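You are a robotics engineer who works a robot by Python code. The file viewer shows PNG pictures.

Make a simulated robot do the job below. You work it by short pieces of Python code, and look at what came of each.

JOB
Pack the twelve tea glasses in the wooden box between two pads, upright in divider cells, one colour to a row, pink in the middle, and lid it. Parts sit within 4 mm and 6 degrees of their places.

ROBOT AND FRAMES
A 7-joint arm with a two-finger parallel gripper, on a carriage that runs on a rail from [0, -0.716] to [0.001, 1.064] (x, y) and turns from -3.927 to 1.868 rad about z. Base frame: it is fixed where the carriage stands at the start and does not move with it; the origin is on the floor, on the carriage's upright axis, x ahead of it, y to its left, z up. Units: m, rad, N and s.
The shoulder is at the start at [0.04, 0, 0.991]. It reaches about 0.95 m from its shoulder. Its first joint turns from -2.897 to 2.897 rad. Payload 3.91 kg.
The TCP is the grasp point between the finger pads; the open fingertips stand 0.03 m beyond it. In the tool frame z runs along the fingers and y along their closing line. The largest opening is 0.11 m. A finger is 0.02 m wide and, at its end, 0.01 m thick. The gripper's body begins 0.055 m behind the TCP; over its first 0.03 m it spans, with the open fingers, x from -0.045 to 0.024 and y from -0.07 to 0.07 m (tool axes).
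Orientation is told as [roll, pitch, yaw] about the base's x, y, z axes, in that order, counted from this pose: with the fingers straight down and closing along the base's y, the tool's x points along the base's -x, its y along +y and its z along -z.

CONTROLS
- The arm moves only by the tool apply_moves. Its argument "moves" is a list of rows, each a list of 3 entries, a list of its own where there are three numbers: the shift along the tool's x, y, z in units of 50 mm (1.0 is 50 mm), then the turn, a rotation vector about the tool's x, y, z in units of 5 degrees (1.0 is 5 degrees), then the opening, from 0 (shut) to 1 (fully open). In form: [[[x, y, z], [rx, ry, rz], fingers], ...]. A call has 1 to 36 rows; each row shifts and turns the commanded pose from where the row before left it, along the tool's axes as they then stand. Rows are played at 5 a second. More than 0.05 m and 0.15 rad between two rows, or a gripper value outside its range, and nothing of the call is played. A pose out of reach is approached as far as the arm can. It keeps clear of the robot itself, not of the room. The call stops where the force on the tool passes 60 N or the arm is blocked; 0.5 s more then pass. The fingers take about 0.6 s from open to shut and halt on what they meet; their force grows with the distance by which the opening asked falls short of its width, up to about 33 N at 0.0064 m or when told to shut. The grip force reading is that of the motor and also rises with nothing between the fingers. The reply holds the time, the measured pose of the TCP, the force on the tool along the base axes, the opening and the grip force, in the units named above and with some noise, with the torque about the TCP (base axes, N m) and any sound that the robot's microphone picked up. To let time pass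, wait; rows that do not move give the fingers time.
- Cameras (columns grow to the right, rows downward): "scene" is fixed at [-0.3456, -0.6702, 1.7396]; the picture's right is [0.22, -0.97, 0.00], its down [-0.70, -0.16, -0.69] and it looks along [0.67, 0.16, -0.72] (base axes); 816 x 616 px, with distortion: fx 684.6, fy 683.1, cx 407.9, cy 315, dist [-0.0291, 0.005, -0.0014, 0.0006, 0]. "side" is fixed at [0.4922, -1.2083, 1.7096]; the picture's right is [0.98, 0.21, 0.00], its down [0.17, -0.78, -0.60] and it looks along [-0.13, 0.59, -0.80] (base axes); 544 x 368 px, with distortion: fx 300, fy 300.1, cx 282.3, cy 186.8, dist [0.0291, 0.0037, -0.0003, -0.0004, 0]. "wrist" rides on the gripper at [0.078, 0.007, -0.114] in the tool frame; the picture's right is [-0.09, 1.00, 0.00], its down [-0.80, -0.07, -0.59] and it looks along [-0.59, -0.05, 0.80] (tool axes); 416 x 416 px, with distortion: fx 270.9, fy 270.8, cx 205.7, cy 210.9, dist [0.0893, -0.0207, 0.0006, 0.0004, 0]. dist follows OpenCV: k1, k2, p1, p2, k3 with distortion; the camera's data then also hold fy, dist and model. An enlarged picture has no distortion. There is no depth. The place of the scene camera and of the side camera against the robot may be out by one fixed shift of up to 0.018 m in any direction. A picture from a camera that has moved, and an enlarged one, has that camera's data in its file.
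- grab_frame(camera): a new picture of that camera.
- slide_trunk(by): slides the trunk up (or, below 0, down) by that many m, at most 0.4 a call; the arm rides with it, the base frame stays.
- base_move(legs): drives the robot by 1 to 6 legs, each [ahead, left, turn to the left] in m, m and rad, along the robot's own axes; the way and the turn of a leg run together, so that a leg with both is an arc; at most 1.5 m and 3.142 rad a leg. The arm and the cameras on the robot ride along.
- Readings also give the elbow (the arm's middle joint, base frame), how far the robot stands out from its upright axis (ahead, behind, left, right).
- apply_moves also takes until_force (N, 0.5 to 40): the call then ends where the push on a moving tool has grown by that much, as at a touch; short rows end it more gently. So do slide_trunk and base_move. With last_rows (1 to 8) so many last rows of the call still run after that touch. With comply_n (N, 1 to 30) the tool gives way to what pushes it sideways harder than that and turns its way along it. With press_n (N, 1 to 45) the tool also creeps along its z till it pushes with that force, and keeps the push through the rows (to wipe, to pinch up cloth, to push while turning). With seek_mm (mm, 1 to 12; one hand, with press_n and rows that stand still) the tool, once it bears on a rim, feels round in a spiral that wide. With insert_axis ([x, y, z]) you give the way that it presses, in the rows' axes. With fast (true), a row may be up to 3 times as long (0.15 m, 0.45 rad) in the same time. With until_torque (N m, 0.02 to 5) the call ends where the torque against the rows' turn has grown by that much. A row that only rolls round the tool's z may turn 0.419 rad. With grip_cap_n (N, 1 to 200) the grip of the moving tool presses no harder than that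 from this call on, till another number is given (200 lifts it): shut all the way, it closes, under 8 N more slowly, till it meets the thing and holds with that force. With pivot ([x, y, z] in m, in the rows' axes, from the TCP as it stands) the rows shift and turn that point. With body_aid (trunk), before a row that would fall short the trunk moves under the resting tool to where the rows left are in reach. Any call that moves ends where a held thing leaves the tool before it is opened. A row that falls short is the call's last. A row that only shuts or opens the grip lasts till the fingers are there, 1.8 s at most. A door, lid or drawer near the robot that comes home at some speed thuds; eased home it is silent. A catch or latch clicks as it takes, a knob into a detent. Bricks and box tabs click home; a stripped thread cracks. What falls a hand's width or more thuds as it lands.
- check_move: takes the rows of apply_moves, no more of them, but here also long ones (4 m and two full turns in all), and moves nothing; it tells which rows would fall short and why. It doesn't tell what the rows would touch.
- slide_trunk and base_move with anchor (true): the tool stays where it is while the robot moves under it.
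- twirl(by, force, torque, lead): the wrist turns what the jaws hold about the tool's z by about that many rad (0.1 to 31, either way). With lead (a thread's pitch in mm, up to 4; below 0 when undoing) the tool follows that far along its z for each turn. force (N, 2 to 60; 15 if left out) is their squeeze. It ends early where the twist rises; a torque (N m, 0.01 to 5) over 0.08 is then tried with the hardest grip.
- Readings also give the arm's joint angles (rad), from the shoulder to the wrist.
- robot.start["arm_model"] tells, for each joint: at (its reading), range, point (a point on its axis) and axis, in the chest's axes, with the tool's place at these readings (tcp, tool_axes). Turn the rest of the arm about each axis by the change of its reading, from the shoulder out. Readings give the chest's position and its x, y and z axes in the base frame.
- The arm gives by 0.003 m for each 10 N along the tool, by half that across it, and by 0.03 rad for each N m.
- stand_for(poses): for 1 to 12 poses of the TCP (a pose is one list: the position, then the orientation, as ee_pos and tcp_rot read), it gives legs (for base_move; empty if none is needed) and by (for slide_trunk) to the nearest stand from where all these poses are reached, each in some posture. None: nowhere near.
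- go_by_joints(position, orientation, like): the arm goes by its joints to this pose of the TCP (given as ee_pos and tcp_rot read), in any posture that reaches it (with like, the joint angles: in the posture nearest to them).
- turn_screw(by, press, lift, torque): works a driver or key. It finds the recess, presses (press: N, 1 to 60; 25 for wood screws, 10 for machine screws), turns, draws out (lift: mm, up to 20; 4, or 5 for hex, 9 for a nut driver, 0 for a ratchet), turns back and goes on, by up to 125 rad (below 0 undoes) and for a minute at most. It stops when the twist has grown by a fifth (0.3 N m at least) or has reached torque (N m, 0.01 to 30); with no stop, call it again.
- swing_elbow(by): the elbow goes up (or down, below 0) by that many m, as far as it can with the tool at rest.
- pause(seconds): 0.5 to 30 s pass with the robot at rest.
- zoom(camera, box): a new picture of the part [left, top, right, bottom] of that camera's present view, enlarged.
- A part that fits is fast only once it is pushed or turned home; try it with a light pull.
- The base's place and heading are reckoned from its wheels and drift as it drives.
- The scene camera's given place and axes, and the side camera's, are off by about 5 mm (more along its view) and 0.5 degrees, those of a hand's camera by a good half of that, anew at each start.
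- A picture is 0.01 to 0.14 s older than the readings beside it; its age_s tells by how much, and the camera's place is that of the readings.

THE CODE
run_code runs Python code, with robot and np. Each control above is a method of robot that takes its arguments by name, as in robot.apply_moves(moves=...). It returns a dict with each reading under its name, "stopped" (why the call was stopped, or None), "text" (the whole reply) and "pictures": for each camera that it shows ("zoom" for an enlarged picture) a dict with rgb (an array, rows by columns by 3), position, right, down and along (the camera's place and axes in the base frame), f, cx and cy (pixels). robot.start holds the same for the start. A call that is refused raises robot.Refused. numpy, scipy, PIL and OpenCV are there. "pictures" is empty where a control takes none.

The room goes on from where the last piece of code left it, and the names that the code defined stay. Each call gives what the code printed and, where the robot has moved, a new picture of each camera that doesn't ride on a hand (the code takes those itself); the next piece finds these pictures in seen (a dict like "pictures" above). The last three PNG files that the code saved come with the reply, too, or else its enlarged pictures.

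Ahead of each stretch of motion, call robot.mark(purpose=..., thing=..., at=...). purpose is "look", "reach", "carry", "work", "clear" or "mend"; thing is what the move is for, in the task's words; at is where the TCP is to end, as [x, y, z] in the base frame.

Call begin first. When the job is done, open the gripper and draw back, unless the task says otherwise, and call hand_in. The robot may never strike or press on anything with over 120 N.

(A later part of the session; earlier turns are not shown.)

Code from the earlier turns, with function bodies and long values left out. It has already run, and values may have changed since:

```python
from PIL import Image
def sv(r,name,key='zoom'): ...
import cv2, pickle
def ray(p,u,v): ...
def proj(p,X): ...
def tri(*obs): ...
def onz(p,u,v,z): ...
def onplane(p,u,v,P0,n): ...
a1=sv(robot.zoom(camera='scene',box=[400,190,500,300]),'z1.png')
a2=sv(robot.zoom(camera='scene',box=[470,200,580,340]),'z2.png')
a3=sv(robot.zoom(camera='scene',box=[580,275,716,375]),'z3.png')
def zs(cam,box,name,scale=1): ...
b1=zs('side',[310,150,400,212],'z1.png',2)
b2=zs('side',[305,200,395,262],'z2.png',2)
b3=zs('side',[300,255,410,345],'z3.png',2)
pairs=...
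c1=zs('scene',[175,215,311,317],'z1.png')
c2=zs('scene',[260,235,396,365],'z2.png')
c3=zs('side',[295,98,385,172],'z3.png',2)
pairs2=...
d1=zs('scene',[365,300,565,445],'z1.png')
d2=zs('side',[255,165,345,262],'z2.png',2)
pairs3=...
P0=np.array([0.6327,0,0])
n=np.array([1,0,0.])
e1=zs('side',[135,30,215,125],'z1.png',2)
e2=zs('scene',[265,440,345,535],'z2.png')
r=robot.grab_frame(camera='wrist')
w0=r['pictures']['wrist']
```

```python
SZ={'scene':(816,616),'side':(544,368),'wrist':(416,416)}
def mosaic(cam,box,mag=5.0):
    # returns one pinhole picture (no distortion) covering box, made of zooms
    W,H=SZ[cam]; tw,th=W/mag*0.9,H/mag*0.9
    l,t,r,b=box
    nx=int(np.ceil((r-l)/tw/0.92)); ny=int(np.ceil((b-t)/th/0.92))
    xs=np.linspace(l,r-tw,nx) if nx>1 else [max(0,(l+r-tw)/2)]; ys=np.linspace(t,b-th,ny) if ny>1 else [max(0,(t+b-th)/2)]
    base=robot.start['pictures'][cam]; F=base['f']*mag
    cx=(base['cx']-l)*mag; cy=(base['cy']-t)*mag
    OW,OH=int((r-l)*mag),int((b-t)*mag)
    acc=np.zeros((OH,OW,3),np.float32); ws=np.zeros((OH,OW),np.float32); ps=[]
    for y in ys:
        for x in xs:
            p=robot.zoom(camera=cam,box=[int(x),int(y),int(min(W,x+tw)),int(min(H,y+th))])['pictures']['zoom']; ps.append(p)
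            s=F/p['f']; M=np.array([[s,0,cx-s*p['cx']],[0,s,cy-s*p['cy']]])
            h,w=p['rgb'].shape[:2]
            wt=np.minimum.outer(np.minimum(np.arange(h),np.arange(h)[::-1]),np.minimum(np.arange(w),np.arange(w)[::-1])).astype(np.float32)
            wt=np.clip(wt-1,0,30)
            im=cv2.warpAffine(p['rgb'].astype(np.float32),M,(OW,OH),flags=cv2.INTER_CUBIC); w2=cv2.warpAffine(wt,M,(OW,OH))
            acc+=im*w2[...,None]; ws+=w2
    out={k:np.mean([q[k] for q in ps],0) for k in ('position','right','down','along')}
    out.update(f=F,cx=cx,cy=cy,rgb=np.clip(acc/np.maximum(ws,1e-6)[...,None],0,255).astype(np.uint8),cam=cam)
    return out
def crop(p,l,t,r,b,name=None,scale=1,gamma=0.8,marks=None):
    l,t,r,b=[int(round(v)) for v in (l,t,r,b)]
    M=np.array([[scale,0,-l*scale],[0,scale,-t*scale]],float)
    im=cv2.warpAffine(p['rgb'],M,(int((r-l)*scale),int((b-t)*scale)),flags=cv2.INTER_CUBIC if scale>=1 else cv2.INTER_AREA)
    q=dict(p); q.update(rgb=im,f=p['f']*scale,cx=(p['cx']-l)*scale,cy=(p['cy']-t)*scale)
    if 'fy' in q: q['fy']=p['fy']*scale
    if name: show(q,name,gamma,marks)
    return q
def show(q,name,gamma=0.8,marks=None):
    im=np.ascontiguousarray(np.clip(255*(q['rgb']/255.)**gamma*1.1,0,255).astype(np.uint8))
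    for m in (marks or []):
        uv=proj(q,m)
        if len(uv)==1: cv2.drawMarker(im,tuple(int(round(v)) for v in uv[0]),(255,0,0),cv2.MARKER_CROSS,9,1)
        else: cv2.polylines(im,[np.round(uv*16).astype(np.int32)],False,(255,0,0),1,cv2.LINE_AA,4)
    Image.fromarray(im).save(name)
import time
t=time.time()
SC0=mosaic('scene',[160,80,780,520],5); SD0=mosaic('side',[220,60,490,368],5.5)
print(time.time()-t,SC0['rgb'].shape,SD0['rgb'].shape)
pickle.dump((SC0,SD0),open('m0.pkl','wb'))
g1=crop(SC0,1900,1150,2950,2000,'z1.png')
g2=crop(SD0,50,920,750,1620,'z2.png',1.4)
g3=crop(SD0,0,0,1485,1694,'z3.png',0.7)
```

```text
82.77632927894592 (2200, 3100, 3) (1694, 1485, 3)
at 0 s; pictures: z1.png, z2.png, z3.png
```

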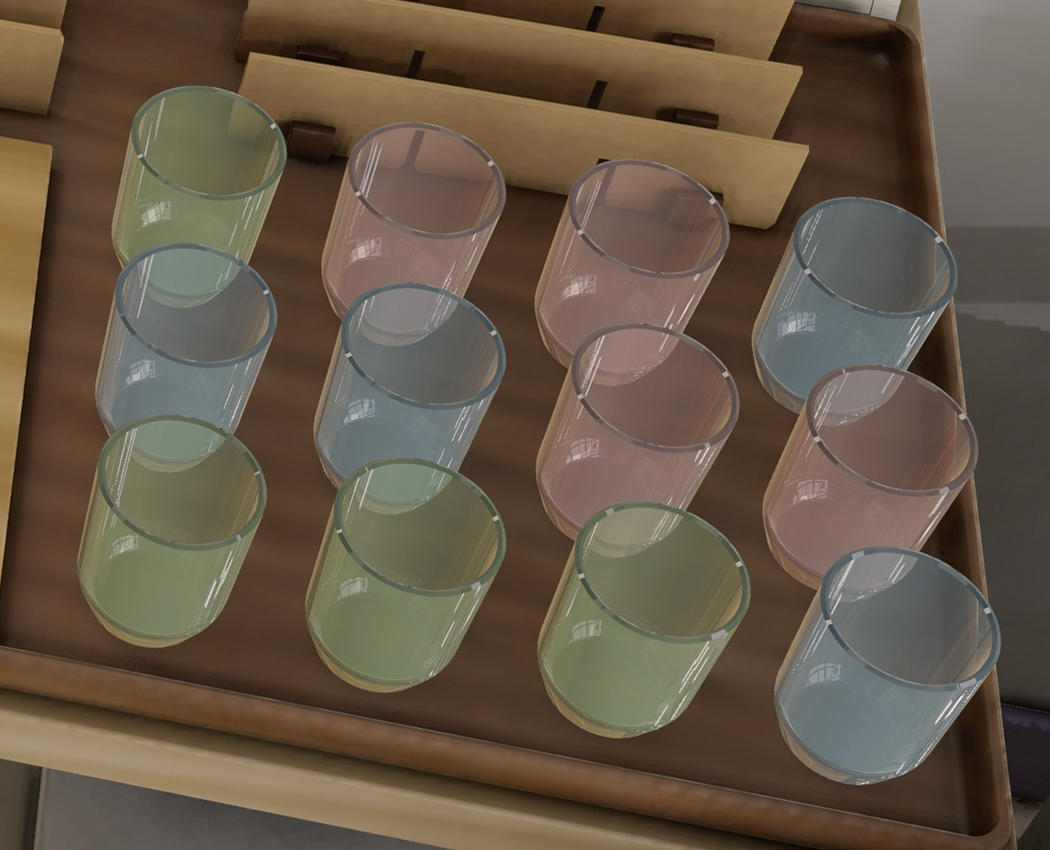

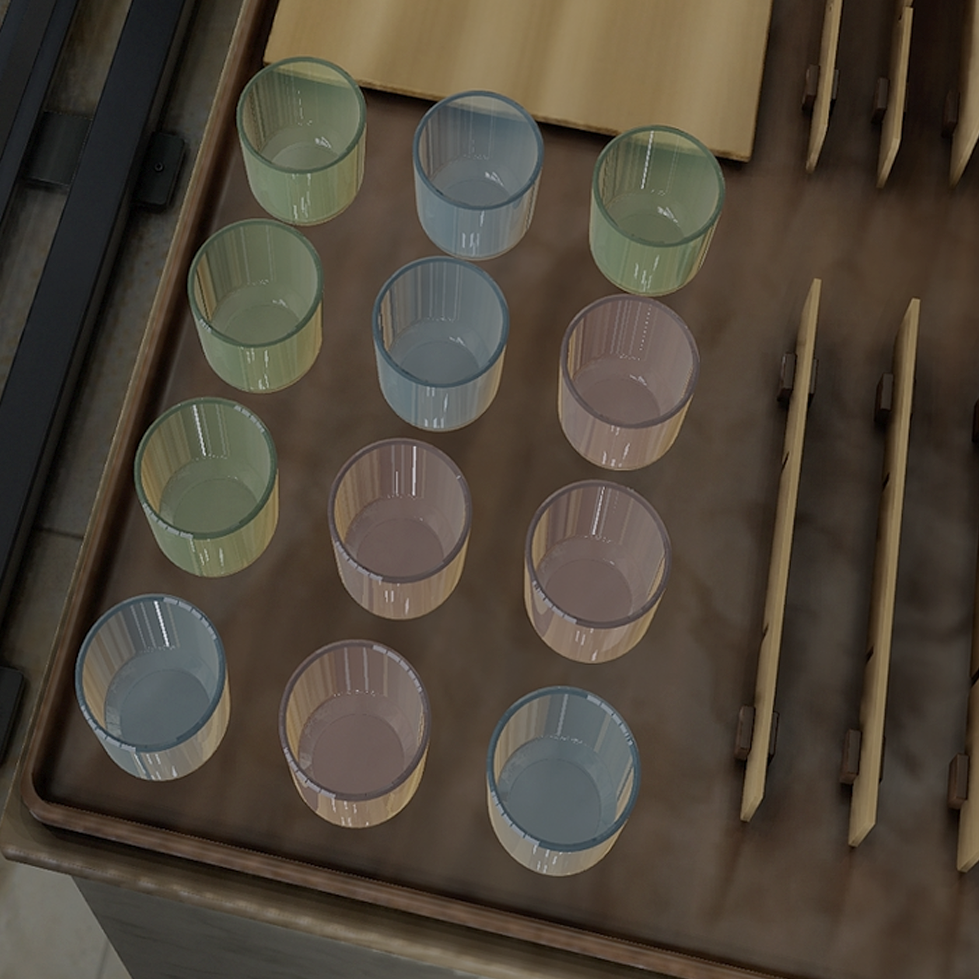

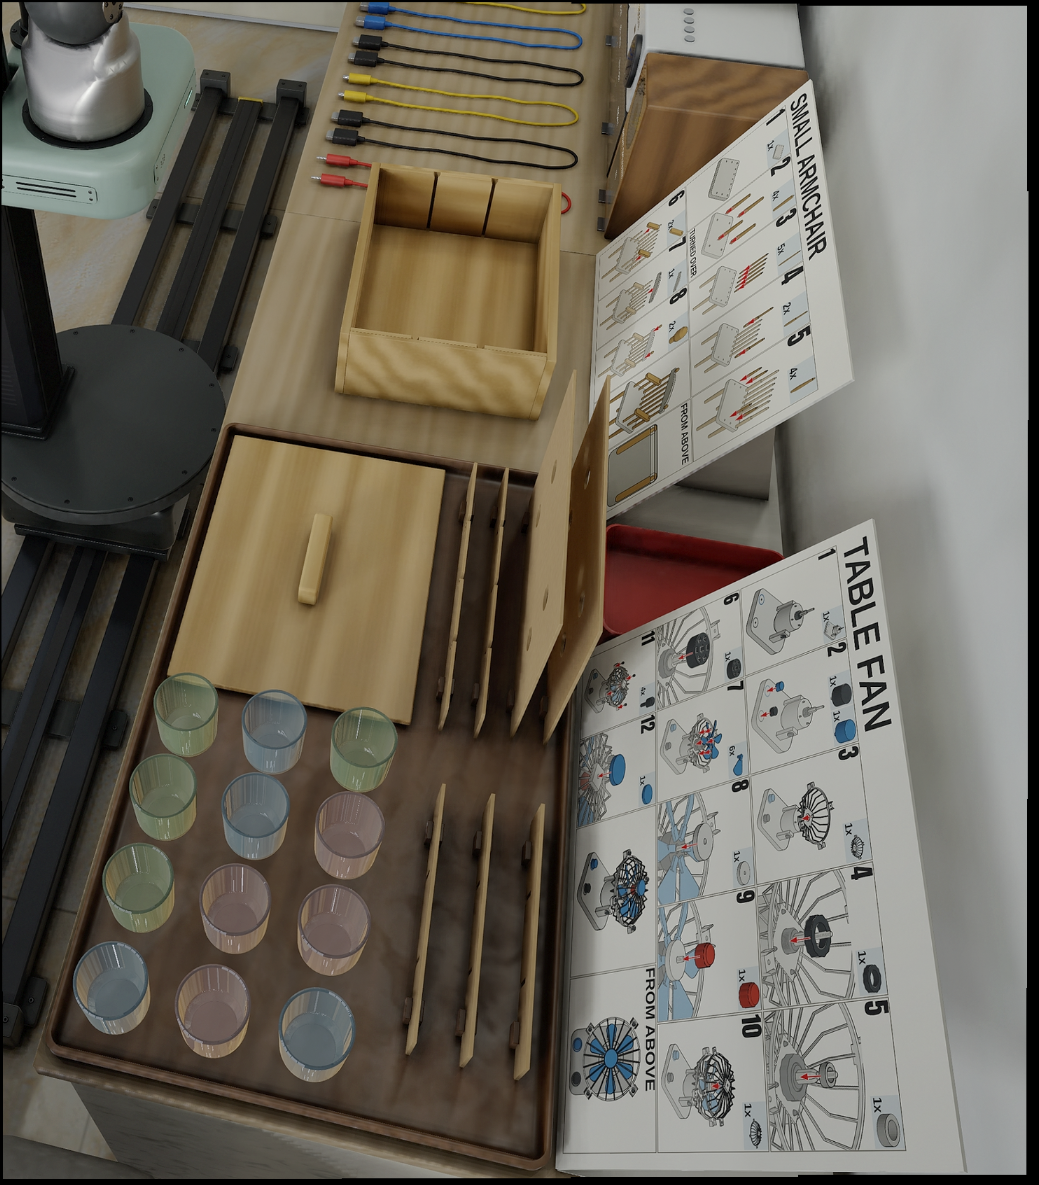

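```python
S0=robot.start['pictures']['scene']
print('fan TL',*tri((S0,529,132),(g3,873,519)))
print('fan TR',*tri((S0,755,162),(g3,967,1171)))
print('chair TR',*tri((S0,456,123),(g3,853,380)))
print('chair TL',*tri((S0,255,97),(g3,808,79)))
print('fan bottom R',onz(g3,557,1169,0.766), 'chair bottom L',onz(g3,597,255,0.766))
gl={ # name: (scene centre),(side centre)
'G_a1':((182,482),(301,114)),'B_b1':((196,304),(478,149)),'G_c1':((209,142),(659,186)),
'G_a2':((420,527),(256,283)),'B_b2':((424,346),(441,322)),'P_c2':((427,180),(629,361)),
'G_a3':((662,572),(206,468)),'P_b3':((656,387),(400,511)),'P_c3':((649,218),(598,554)),
'B_a4':((910,620),(151,673)),'P_b4':((892,430),(356,720)),'B_c4':((876,256),(564,769))}
G0={}
for k,(a,b) in gl.items():
    X,e=tri((g1,*a),(g2,*b)); G0[k]=X; print(k,X,e)
print('dia',np.linalg.norm(onz(g2,281,720,.84)-onz(g2,432,720,.84)),'wall',np.linalg.norm(onz(g2,281,720,.84)-onz(g2,287,720,.84)))
```

```text
fan TL [ 0.8378 -0.6377  1.0329] [0.0028, 0.0028]
fan TR [ 0.8398 -1.0543  1.0292] [0.0014, 0.0014]
chair TR [ 0.8395 -0.4957  1.0308] [0.0042, 0.0042]
chair TL [ 0.8364 -0.0795  1.0348] [0.0069, 0.0069]
fan bottom R [ 0.6893 -1.0563  0.766 ] chair bottom L [ 0.6893 -0.0783  0.766 ]
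G_a1 [ 0.357  -0.7895  0.8364] [0.0019, 0.0019]
B_b1 [ 0.4321 -0.7897  0.8372] [0.002, 0.002]
G_c1 [ 0.5074 -0.7902  0.8372] [0.0022, 0.0022]
G_a2 [ 0.3569 -0.8648  0.8357] [0.0017, 0.0017]
B_b2 [ 0.432  -0.8652  0.8363] [0.0018, 0.0018]
P_c2 [ 0.5067 -0.8653  0.8372] [0.002, 0.002]
G_a3 [ 0.3567 -0.9398  0.8355] [0.0016, 0.0016]
P_b3 [ 0.4319 -0.9402  0.8362] [0.0016, 0.0016]
P_c3 [ 0.5067 -0.9403  0.8369] [0.0017, 0.0017]
B_a4 [ 0.3565 -1.015   0.8346] [0.0013, 0.0013]
P_b4 [ 0.432  -1.0151  0.8354] [0.0012, 0.0012]
B_c4 [ 0.5069 -1.0155  0.8367] [0.0015, 0.0015]
dia 0.053252219597932 wall 0.0021159822356794063
at 0 s; pictures: none, as the robot has not moved
```

```python
from scipy.spatial.transform import Rotation as Rot, Slerp
R0=np.diag([-1.,1,-1]); D=np.pi/180
def RR(yaw=0,pitch=0,roll=0): return Rot.from_euler('xyz',[roll*D,pitch*D,yaw*D]).as_matrix()@R0
def Rof(rpy): return Rot.from_euler('xyz',rpy).as_matrix()@R0
def rpy(R): return Rot.from_matrix(R@R0.T).as_euler('xyz')
class St: pass
st=St(); st.p=np.array(robot.start['ee_pos']); st.R=Rof(robot.start['tcp_rot']); st.g=1.0; st.last=robot.start
def plan(wps,vmax=0.22,acc=0.45,wmax=0.68,start=None):
    # wps: dicts p,R,g (opening in m or None),r (blend radius),v (speed cap on the leg that ends there)
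    p0,Rs,g0=start or (st.p,st.R,st.g)
    P=[np.array(p0,float)];Q=[Rs];Gs=[g0];rad=[0];V=[vmax]
    for w in wps:
        P.append(np.array(w.get('p',P[-1]),float));Q.append(w.get('R',Q[-1]));Gs.append(w['g']/0.11 if 'g' in w else Gs[-1]);rad.append(w.get('r',0.03));V.append(w.get('v',vmax))
    n=len(P)-1
    L=[max(np.linalg.norm(P[i+1]-P[i]),0.15*Rot.from_matrix(Q[i].T@Q[i+1]).magnitude(),1e-5) for i in range(n)]
    sl=Slerp(np.arange(n+1),Rot.from_matrix(np.array(Q)))
    def lin(u):
        i=min(int(u),n-1);f=u-i
        return P[i]*(1-f)+P[i+1]*f, sl(min(u,n)), Gs[i]*(1-f)+Gs[i+1]*f
    def at(u):
        k=int(round(u))
        if 0<k<n and rad[k]>0:
            a=min(rad[k]/L[k-1],.5);b=min(rad[k]/L[k],.5)
            if k-a<u<k+b:
                t=0.5*(u-(k-a))/a if u<k else 0.5+0.5*(u-k)/b
                A=lin(k-a);B=lin(k);C=lin(k+b)
                rv=(1-t)**2*(B[1].inv()*A[1]).as_rotvec()+t*t*(B[1].inv()*C[1]).as_rotvec()
                return (1-t)**2*A[0]+2*t*(1-t)*B[0]+t*t*C[0],B[1]*Rot.from_rotvec(rv),(1-t)**2*A[2]+2*t*(1-t)*B[2]+t*t*C[2]
        return lin(u)
    us=np.concatenate([np.linspace(i,i+1,max(8,int(L[i]/0.002)),endpoint=False) for i in range(n)]+[[n]])
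    S=[at(u) for u in us]
    ds=np.array([max(np.linalg.norm(S[i+1][0]-S[i][0]),(S[i][1].inv()*S[i+1][1]).magnitude()*vmax/wmax,1e-7) for i in range(len(S)-1)])
    v=np.array([min(vmax,V[min(int(u),n-1)+1]) for u in us]); v[0]=0.01;v[-1]=0.008
    for i in range(1,len(v)-1):
        a=S[i][0]-S[i-1][0];b=S[i+1][0]-S[i][0];na,nb=np.linalg.norm(a),np.linalg.norm(b)
        if na>1e-6 and nb>1e-6:
            k=np.arccos(np.clip(a@b/na/nb,-1,1))/(0.5*(na+nb))
            if k>1e-3: v[i]=min(v[i],max(0.02,np.sqrt(0.6/k)))
    for i in range(1,len(v)): v[i]=min(v[i],np.sqrt(v[i-1]**2+2*acc*ds[i-1]))
    for i in range(len(v)-2,-1,-1): v[i]=min(v[i],np.sqrt(v[i+1]**2+2*acc*ds[i]))
    T=np.concatenate([[0],np.cumsum(ds*2/(v[1:]+v[:-1]))]); N=max(1,int(np.ceil(T[-1]/0.2)))
    out=[]
    for t in np.linspace(0,T[-1],N+1)[1:]:
        a=at(float(np.interp(t,T,us))); out.append((a[0],a[1].as_matrix(),float(np.clip(a[2],0,1))))
    return out
def torows(poses,start=None):
    p,R=(start or (st.p,st.R))[:2];rows=[]
    for q,Q,g in poses:
        rows.append([(R.T@(q-p)/0.05).tolist(),(Rot.from_matrix(R.T@Q).as_rotvec()/(5*D)).tolist(),g]);p,R=q,Q
    return rows
def rep(r):
    st.last=r
    e=np.array(r['ee_pos'])-st.p; er=Rot.from_matrix(Rof(r['tcp_rot'])@st.R.T).as_rotvec()
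    print('t',r['time'],'pos',r['ee_pos'],'rpy deg',np.round(np.array(r['tcp_rot'])/D,2),'| err mm',np.round(e*1e3,1),'deg',np.round(er/D,2),'| F',r['contact_force'],'T',r['wrist_torque'],'w',r['gripper_width'],'gf',r['grip_force'],'stop',r['stopped'])
    extra=[l for l in r['text'].split('\n') if l.split(':')[0] not in ('time','ee_pos','tcp_rot','contact_force','wrist_torque','gripper_width','grip_force','joint angles','elbow','trunk travel left (down, up)','robot x, y, heading','stands out','chest position','chest axes')]
    if extra: print('   ',extra)
def sync(r=None):
    r=r or st.last; st.p=np.array(r['ee_pos']); st.R=Rof(r['tcp_rot'])
def play(poses,**kw):
    for i in range(0,len(poses),36):
        ch=poses[i:i+36]; r=robot.apply_moves(moves=torows(ch),**kw)
        st.p,st.R,st.g=ch[-1]; rep(r)
        if r['stopped']: sync(r); break
    return r
def go(wps,vmax=0.22,**kw): return play(plan(wps,vmax),**kw)
def mark(purpose,thing,at): robot.mark(purpose=purpose,thing=thing,at=[float(v) for v in at])
def P6(p,R): return [float(v) for v in list(p)+list(rpy(R))]
need=[P6([0.634,-0.60,1.10],RR(90)),P6([0.663,-0.6,1.10],RR(90)),P6([0.656,-0.905,0.93],RR(90)),P6([0.575,-0.12,0.95],RR(45)),P6([0.52,-1.02,0.95],RR(45)),P6([0.435,-0.21,0.875],RR(90).copy()),
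      P6([0.435,-0.21,0.875],Rot.from_euler('y',-62*D).as_matrix()@RR(90)),P6([0.415,-0.21,0.88],Rot.from_euler('y',-82*D).as_matrix()@RR(90))]
print(robot.stand_for(poses=need)['text'])
def fingers(p,R,w):
    out=[]
    for s in (1,-1):
        c=np.array([[-.01,s*w/2,.03],[.01,s*w/2,.03],[.01,s*(w/2+.01),.03],[-.01,s*(w/2+.01),.03],[-.01,s*w/2,.03]])
        out.append(p+c@R.T)
        for k in range(4): out.append(p+np.array([c[k],c[k]-[0,0,.05]])@R.T)
    return out
show(e2,'z1.png',marks=fingers(st.p,st.R,0.11)); show(e1,'z2.png',marks=fingers(st.p,st.R,0.11))
W0=mosaic('wrist',[0,100,416,300],2.5); show(W0,'z3.png',marks=fingers(st.p,st.R,0.11))
```

```text
legs: None
by: None
at 0 s; pictures: scene, side, z1.png, z2.png, z3.png
```

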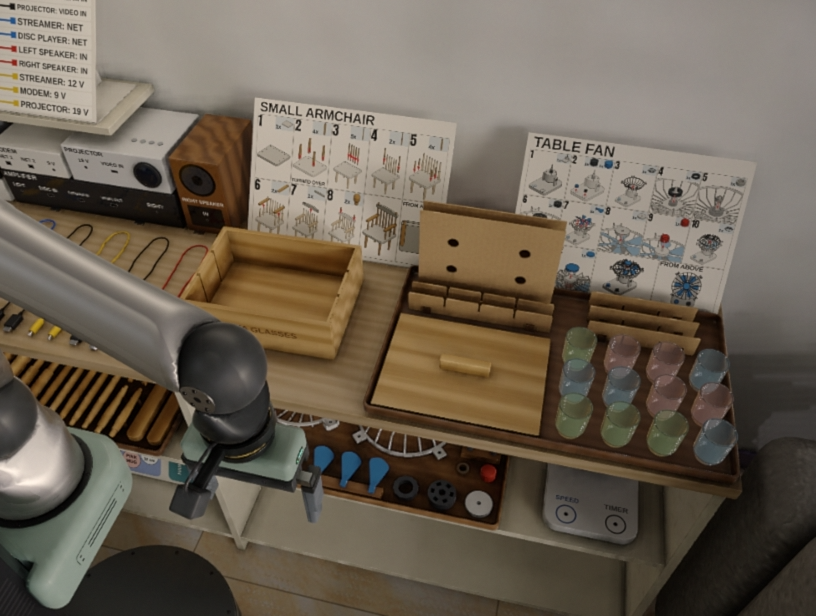

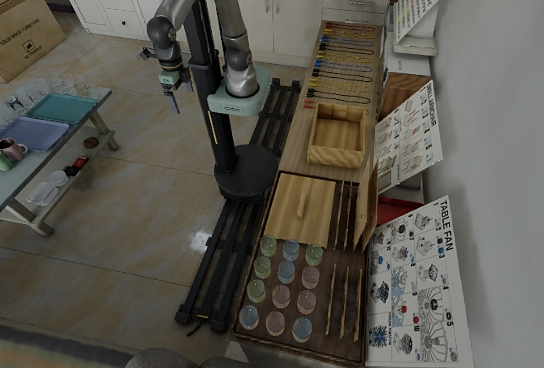

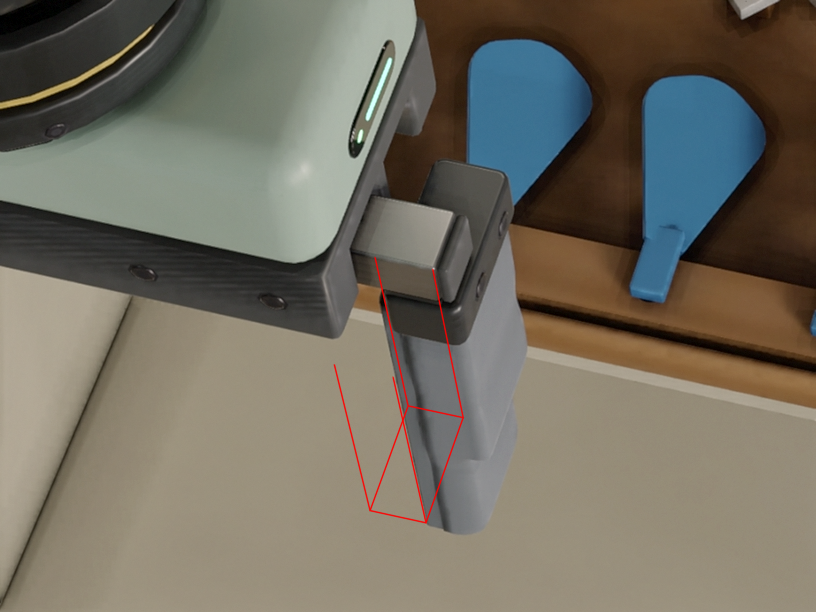

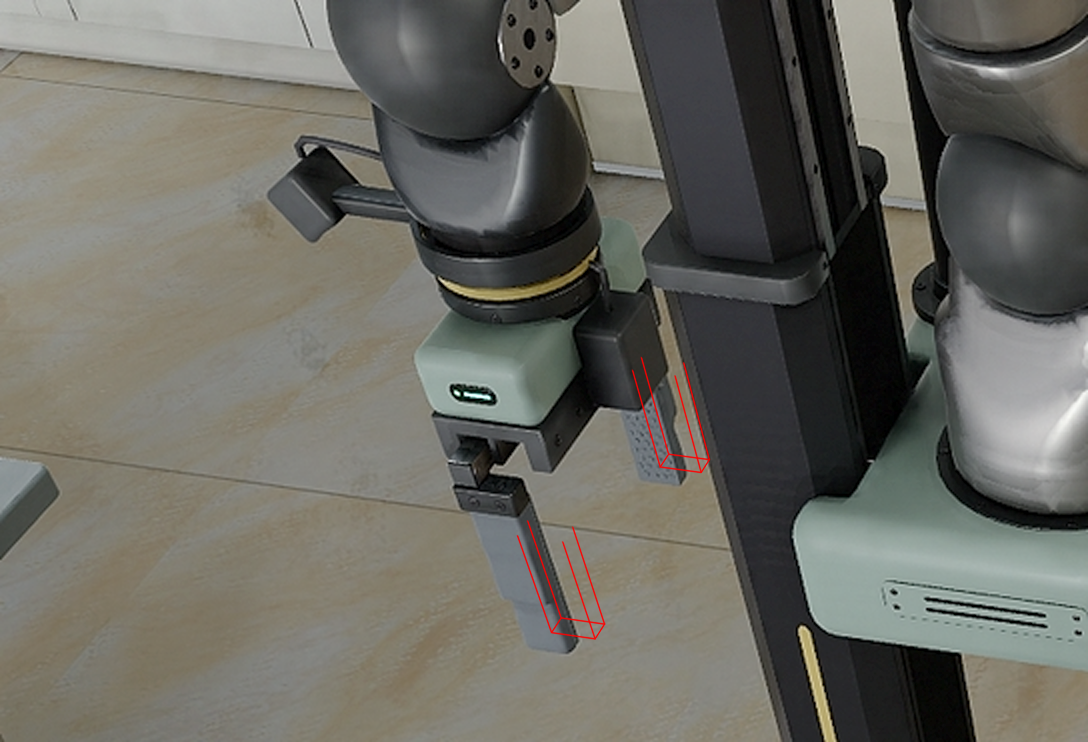

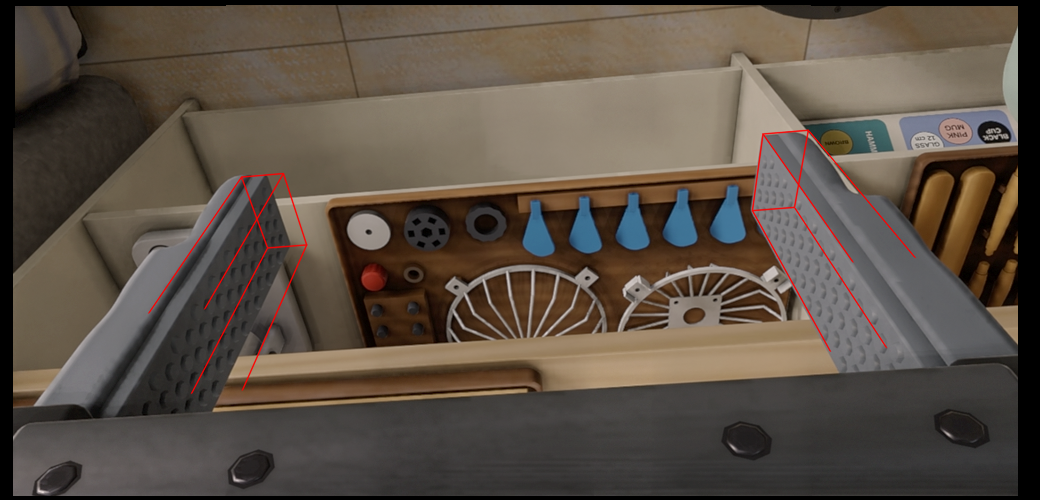

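```python
for i,q in enumerate(need): print(i,np.round(q,3),robot.stand_for(poses=[q])['text'].replace('\n',' | '))
for s in ([0,1,2],[0,1,2,3],[2,3],[3,4],[0,1,2,3,4],[0,1,6],[1,7],[1,3,6,7]):
    print(s,robot.stand_for(poses=[need[i] for i in s])['text'].replace('\n',' | '))
print(tri((e2,428,524),(e1,524,641)))
print(st.p+st.R@np.array([0.01,-0.055,0.03]))
```

```text
0 [ 0.634 -0.6    1.1    0.     0.     1.571] legs: [[-0.0003, -0.5255, 0.0]] | by: 0.1
1 [ 0.663 -0.6    1.1    0.     0.     1.571] legs: [[-0.0003, -0.5255, 0.0]] | by: 0.1
2 [ 0.656 -0.905  0.93   0.     0.     1.571] legs: [[-0.0004, -0.7203, 0.0]] | by: 0.1
3 [ 0.575 -0.12   0.95   0.     0.     0.785] legs: [] | by: 0.0
4 [ 0.52  -1.02   0.95   0.     0.     0.785] legs: [[-0.0004, -0.7203, 0.0]] | by: 0.0
5 [ 0.435 -0.21   0.875  0.     0.     1.571] legs: [] | by: 0.0
6 [ 0.435 -0.21   0.875 -1.082 -0.     1.571] legs: [] | by: 0.0
7 [ 0.415 -0.21   0.88  -1.431 -0.     1.571] legs: [] | by: 0.0
[0, 1, 2] legs: [[-0.0004, -0.6755, 0.0]] | by: 0.1
[0, 1, 2, 3] legs: None | by: None
[2, 3] legs: None | by: None
[3, 4] legs: [[-0.0003, -0.5255, 0.0]] | by: 0.1
[0, 1, 2, 3, 4] legs: None | by: None
[0, 1, 6] legs: [[-0.0003, -0.5255, 0.0]] | by: 0.1
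[1, 7] legs: [[-0.0002, -0.4505, 0.0]] | by: 0.1
[1, 3, 6, 7] legs: [[-0.0002, -0.3755, 0.0]] | by: 0.1
(array([-0.0348, -0.4916,  1.0537]), [0.0049, 0.0049])
[-0.0296 -0.4759  1.0501]
at 0 s; pictures: scene, side
```

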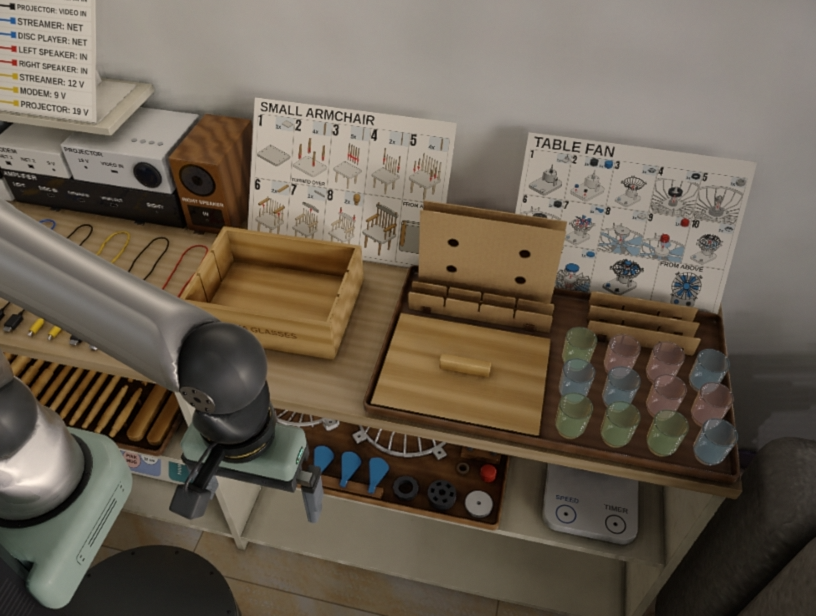

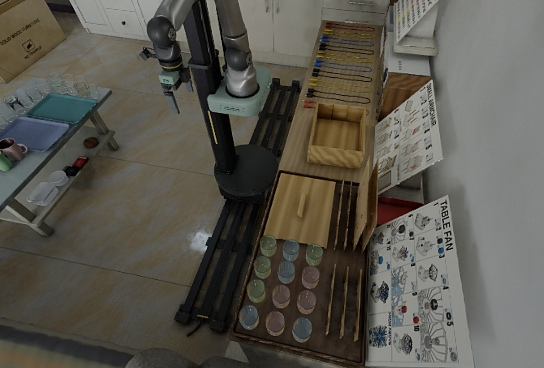

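```python
def chk(poses):
    return robot.check_move(moves=torows([(np.array(p,float),R,1.0) for p,R in poses]))['text']
Ry=lambda a: Rot.from_euler('y',a*D).as_matrix()
Rz=lambda a: Rot.from_euler('z',a*D).as_matrix()
off=np.array([0.008,0.012,0])
for yb,dz in ((-0.57,0.1),(-0.60,0.1)):
    s=off+np.array([0,-yb,-dz])
    via=[(np.array([0.35,-0.3,1.0]),RR(60))]
    print(yb,dz)
    print(chk(via+[(s+[0.663,-0.6,1.11],RR(90)),(s+[0.656,-0.905,0.93],RR(90)),(s+[0.656,-0.905,0.825],RR(90)),(s+[0.52,-1.02,0.96],RR(45)),(s+[0.5,-0.6,0.98],RR(45)),(s+[0.575,-0.12,0.96],RR(45)),(s+[0.575,-0.12,0.85],RR(45))]))
    print(chk(via+[(s+[0.55,-0.3,1.11],RR(90)),(s+[0.435,-0.21,0.875],Ry(-62)@RR(90)),(s+[0.415,-0.21,0.88],Ry(-82)@RR(90))]))
```

```text
-0.57 0.1
every row is in reach
every row is in reach
-0.6 0.1
every row is in reach
every row is in reach
at 0 s; pictures: scene, side
```

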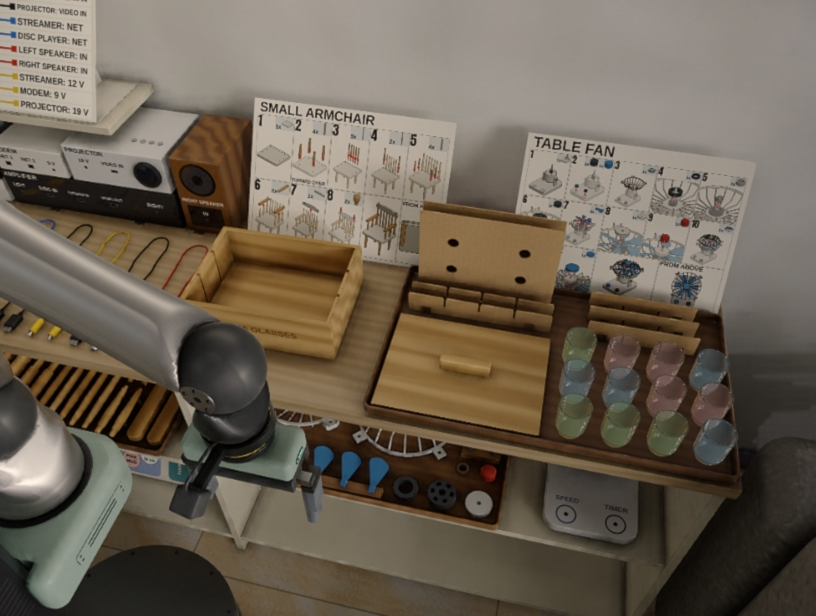

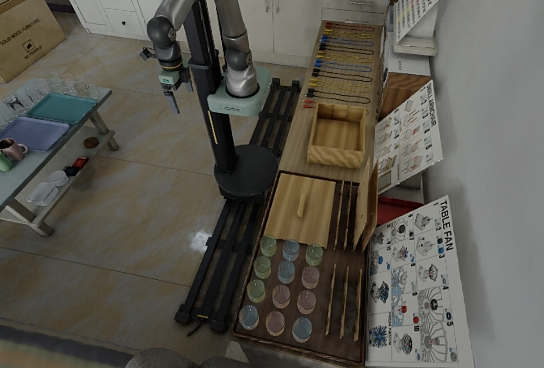

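```python
mark('reach','first pad',[-0.02,-0.986,1.18])
r=robot.base_move(legs=[[0,-0.565,0]]); print(r['text'])
r=robot.slide_trunk(by=0.1); print(r['text'])
sync(r); st.last=r
```

```text
time: 3.4
ee_pos: [-0.0232, -0.983, 1.0783]
tcp_rot: [-0.002, 0.0, -0.005]
contact_force: [-0.8, 0.4, -0.9]
wrist_torque: [0.0, 0.0, 0.0]
gripper_width: 0.1099
grip_force: 0.0
joint angles: [1.798, 0.093, 0.089, 1.808, -0.009, 1.241, -1.707]
elbow: [0.0263, -0.6358, 1.3642]
trunk travel left (down, up): [-0.436, 0.154]
robot x, y, heading: [-0.0004, -0.5634, -0.002]
stands out: [0.209, 0.209, 1.838, 0.491]
chest position: [-0.0009, -0.5635, 0.9906]
chest axes: [[1.0, -0.0031, 0.0], [0.0031, 1.0, 0.0001], [0.0, -0.0001, 1.0]]
time: 5.2
ee_pos: [-0.0225, -0.9859, 1.1789]
tcp_rot: [-0.002, 0.0, -0.005]
contact_force: [1.0, 0.5, 0.0]
wrist_torque: [0.01, -0.01, 0.0]
gripper_width: 0.1099
grip_force: 0.1
joint angles: [1.787, 0.093, 0.077, 1.81, -0.007, 1.239, -1.707]
elbow: [0.0261, -0.6376, 1.4677]
trunk travel left (down, up): [-0.536, 0.054]
robot x, y, heading: [-0.0004, -0.5638, -0.002]
stands out: [0.209, 0.209, 1.838, 0.491]
chest position: [-0.0012, -0.5631, 1.0901]
chest axes: [[1.0, -0.0031, 0.0], [0.0031, 1.0, 0.0], [0.0, 0.0, 1.0]]
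at 5 s; pictures: scene, side
```

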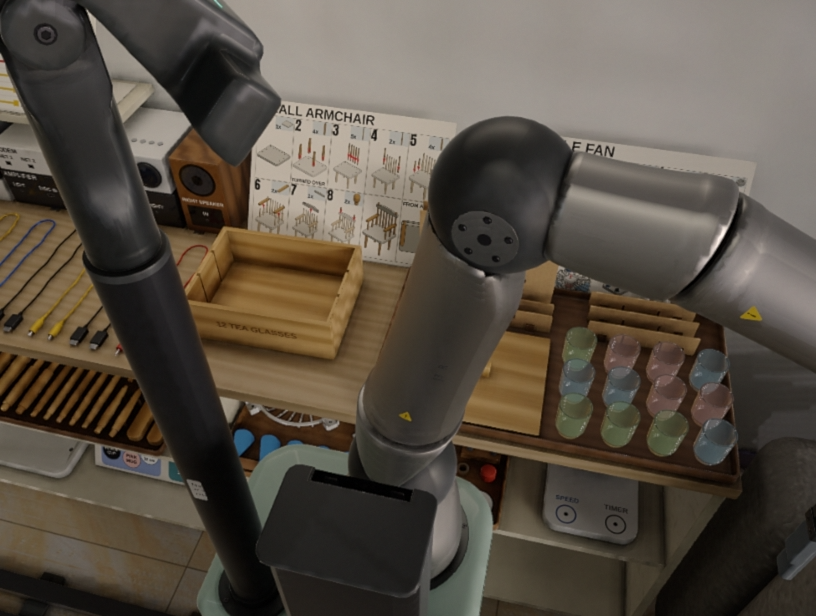

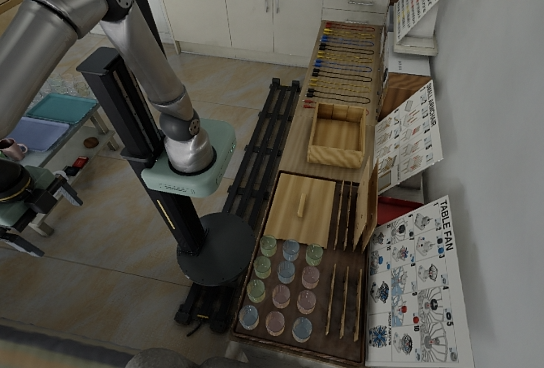

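```python
def meas(n=12):
    P=[];Q=[];F=[]
    for i in range(n):
        r=robot.grab_frame(camera='wrist')
        if 'ee_pos' not in r: print(r.keys()); return
        P.append(r['ee_pos']);Q.append(r['tcp_rot']);F.append(r['contact_force'])
    return np.array(P),np.array(Q),np.array(F)
m=meas()
if m is not None: print(m[0].mean(0),m[0].std(0),m[1].mean(0),m[1].std(0))
mark('reach','first pad',[0.36,-0.80,1.13])
go([dict(p=[0.20,-0.92,1.16],R=RR(28),r=0.12),dict(p=[0.36,-0.80,1.13],R=RR(55),g=0.07)])
print(st.last['joint angles'])
W1=mosaic('wrist',[0,0,416,280],3.5); show(W1,'z1.png')
```

```text
dict_keys(['stopped', 'text', 'taken', 'pictures'])
t 8.6 pos [0.3593, -0.799, 1.1298] rpy deg [ 0.29 -0.11 55.12] | err mm [-0.7  1.  -0.2] deg [0.26 0.17 0.12] | F [-0.6, 1.6, -0.9] T [-0.03, 0.02, 0.01] w 0.07 gf 0.0 stop None
    ["joints allow a turn about the tool's z of: [4.538, -1.396]"]
[1.131, 0.07, 0.524, 1.99, -0.038, 1.1, -1.557]
at 9 s; pictures: scene, side, z1.png
```

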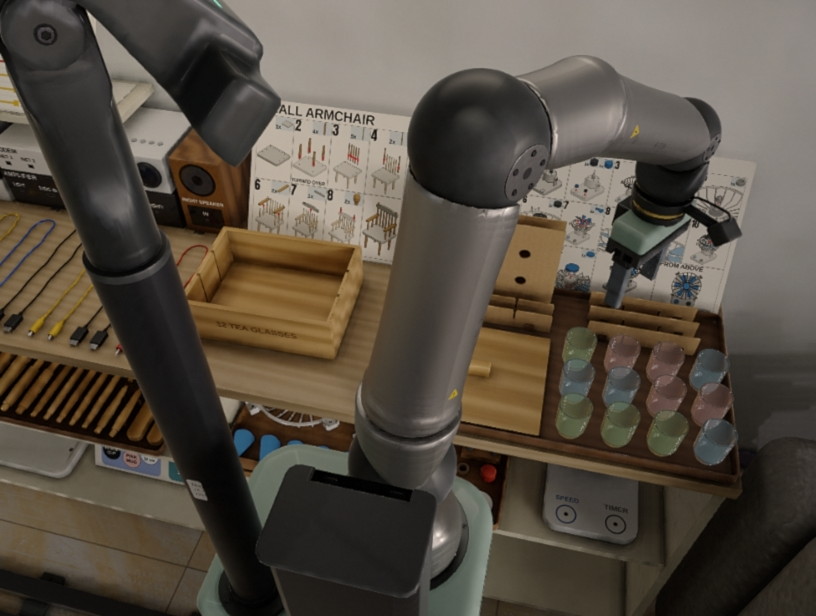

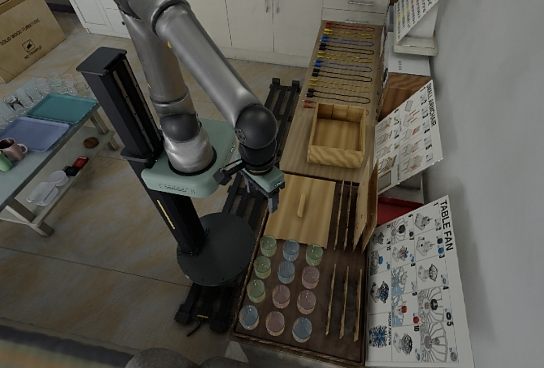

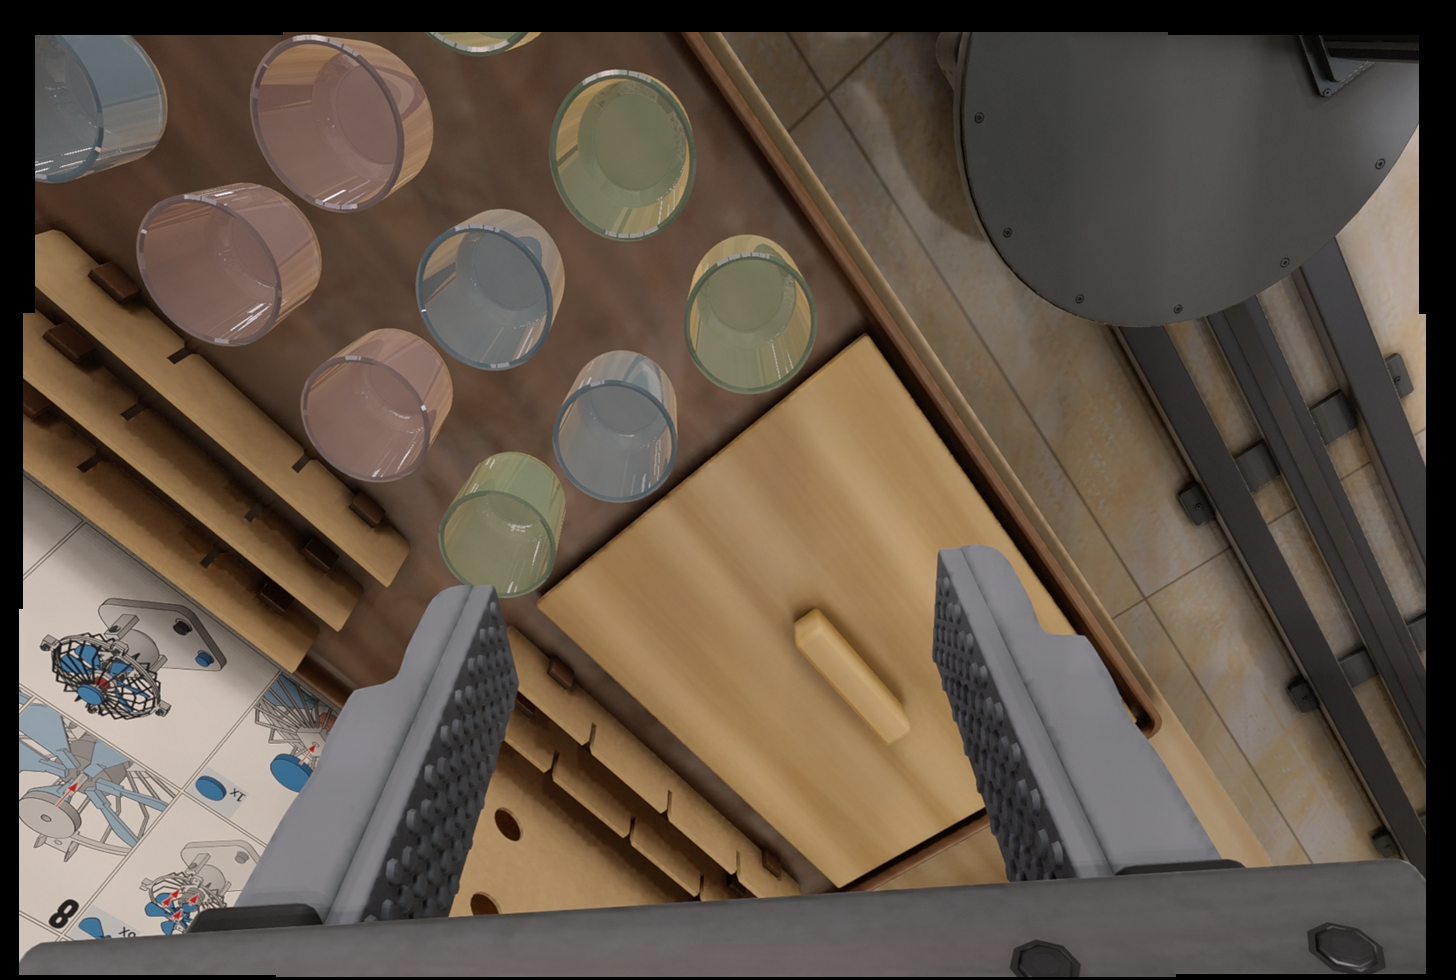

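```python
ps=[robot.grab_frame(camera='wrist')['pictures']['wrist'] for i in range(4)]
for p in ps: print(p['position'],p['along'],p['right'])
def toolcam(p,r):
    R=Rof(r['tcp_rot']); return R.T@(p['position']-np.array(r['ee_pos'])), R.T@np.array([p['right'],p['down'],p['along']]).T
print(toolcam(W1,st.last)); print(toolcam(robot.start['pictures']['wrist'],robot.start))
W1['tcp']=(np.array(st.last['ee_pos']),Rof(st.last['tcp_rot'])); W1['cmd']=(st.p.copy(),st.R.copy())
print('lid nr',*tri((W1,865,333),(d1,708,563),(d2,262,540)), onz(W1,865,333,0.78))
print('lid fr',onz(W1,537,601,0.78),'lid fl',onz(W1,838,887,0.78))
print('S1 TL',onz(W1,389,586,0.814),'S2',onz(W1,339,630,0.814),'S3',onz(W1,288,673,0.814))
print('Ga1',onz(W1,750,323,0.836),'Pc3',onz(W1,209,270,0.836))
SC1=mosaic('scene',[175,215,375,370],5.5); show(SC1,'z1.png')
```

```text
[ 0.3102 -0.8597  1.2424] [ 0.3766  0.4617 -0.8031] [-0.7683  0.6401  0.0078]
[ 0.3102 -0.8597  1.2424] [ 0.3766  0.4617 -0.8031] [-0.7683  0.6401  0.0078]
[ 0.3102 -0.8597  1.2424] [ 0.3766  0.4617 -0.8031] [-0.7683  0.6401  0.0078]
[ 0.3102 -0.8597  1.2424] [ 0.3766  0.4617 -0.8031] [-0.7683  0.6401  0.0078]
(array([ 0.0776,  0.0061, -0.1127]), array([[-0.0857, -0.8009, -0.5925],
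       [ 0.9964, -0.0706, -0.0489],
       [-0.0026, -0.5946,  0.8041]]))
(array([ 0.079 ,  0.005 , -0.1114]), array([[-0.0891, -0.8015, -0.5912],
       [ 0.996 , -0.0729, -0.0513],
       [-0.0019, -0.5935,  0.8049]]))
lid nr [ 0.3257 -0.737   0.7808] [0.007, 0.0015, 0.0062] [ 0.3268 -0.7296  0.78  ]
lid fr [ 0.5438 -0.7303  0.78  ] lid fl [ 0.5466 -0.4435  0.78  ]
S1 TL [ 0.5771 -0.7933  0.814 ] S2 [ 0.6171 -0.7938  0.814 ] S3 [ 0.6595 -0.7951  0.814 ]
Ga1 [ 0.3582 -0.7783  0.836 ] Pc3 [ 0.5076 -0.9285  0.836 ]
at 9 s; pictures: z1.png
```

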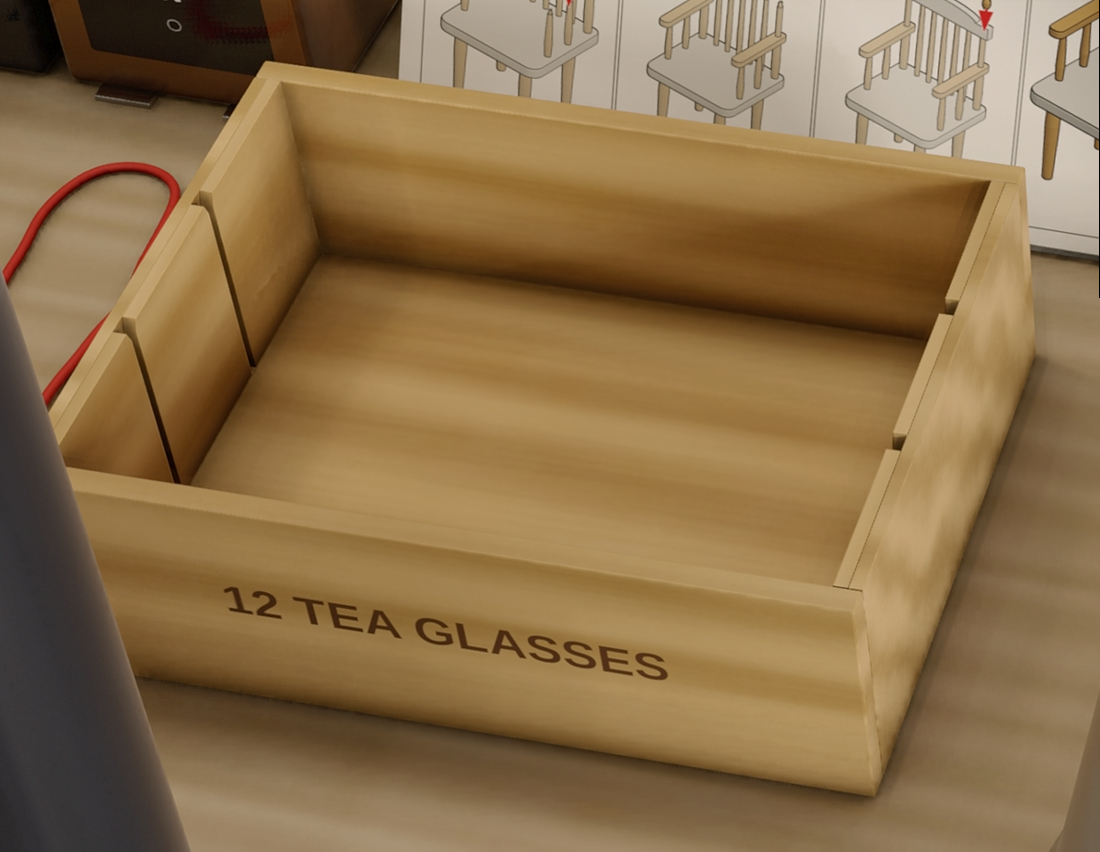

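```python
LOG=[]
def wpic(box=[0,0,416,280],mag=3.5,name=None):
    p=mosaic('wrist',box,mag); p['tcp']=(np.array(st.last['ee_pos']),Rof(st.last['tcp_rot'])); p['cmd']=(st.p.copy(),st.R.copy()); p['w']=st.last['gripper_width']
    LOG.append((p['position'],np.array([p['right'],p['down'],p['along']]).T,p['tcp'],p['cmd']))
    if name: show(p,name)
    return p
LOG.append((W1['position'],np.array([W1['right'],W1['down'],W1['along']]).T,W1['tcp'],W1['cmd']))
mark('reach','first pad',[0.636,-0.59,1.035])
go([dict(p=[0.60,-0.62,1.09],R=RR(88),g=0.03,r=0.06),dict(p=[0.636,-0.59,1.035],R=RR(90),g=0.022)])
print(st.last['joint angles'])
W2=wpic(name='z1.png')
print(toolcam(W2,st.last))
```

```text
t 11.5 pos [0.6339, -0.5869, 1.035] rpy deg [ 0.06  0.   89.9 ] | err mm [-2.1  3.1  0. ] deg [ 0.    0.06 -0.1 ] | F [-0.2, -0.3, 0.0] T [0.05, -0.01, 0.01] w 0.0218 gf 0.1 stop None
    ["joints allow a turn about the tool's z of: [5.236, -1.92]"]
[0.476, 0.756, 0.719, 1.4, -0.51, 1.178, -1.271]
(array([ 0.0788,  0.0056, -0.1122]), array([[-0.089 , -0.799 , -0.5946],
       [ 0.996 , -0.0716, -0.0531],
       [-0.    , -0.597 ,  0.8022]]))
at 11 s; pictures: scene, side, z1.png
```

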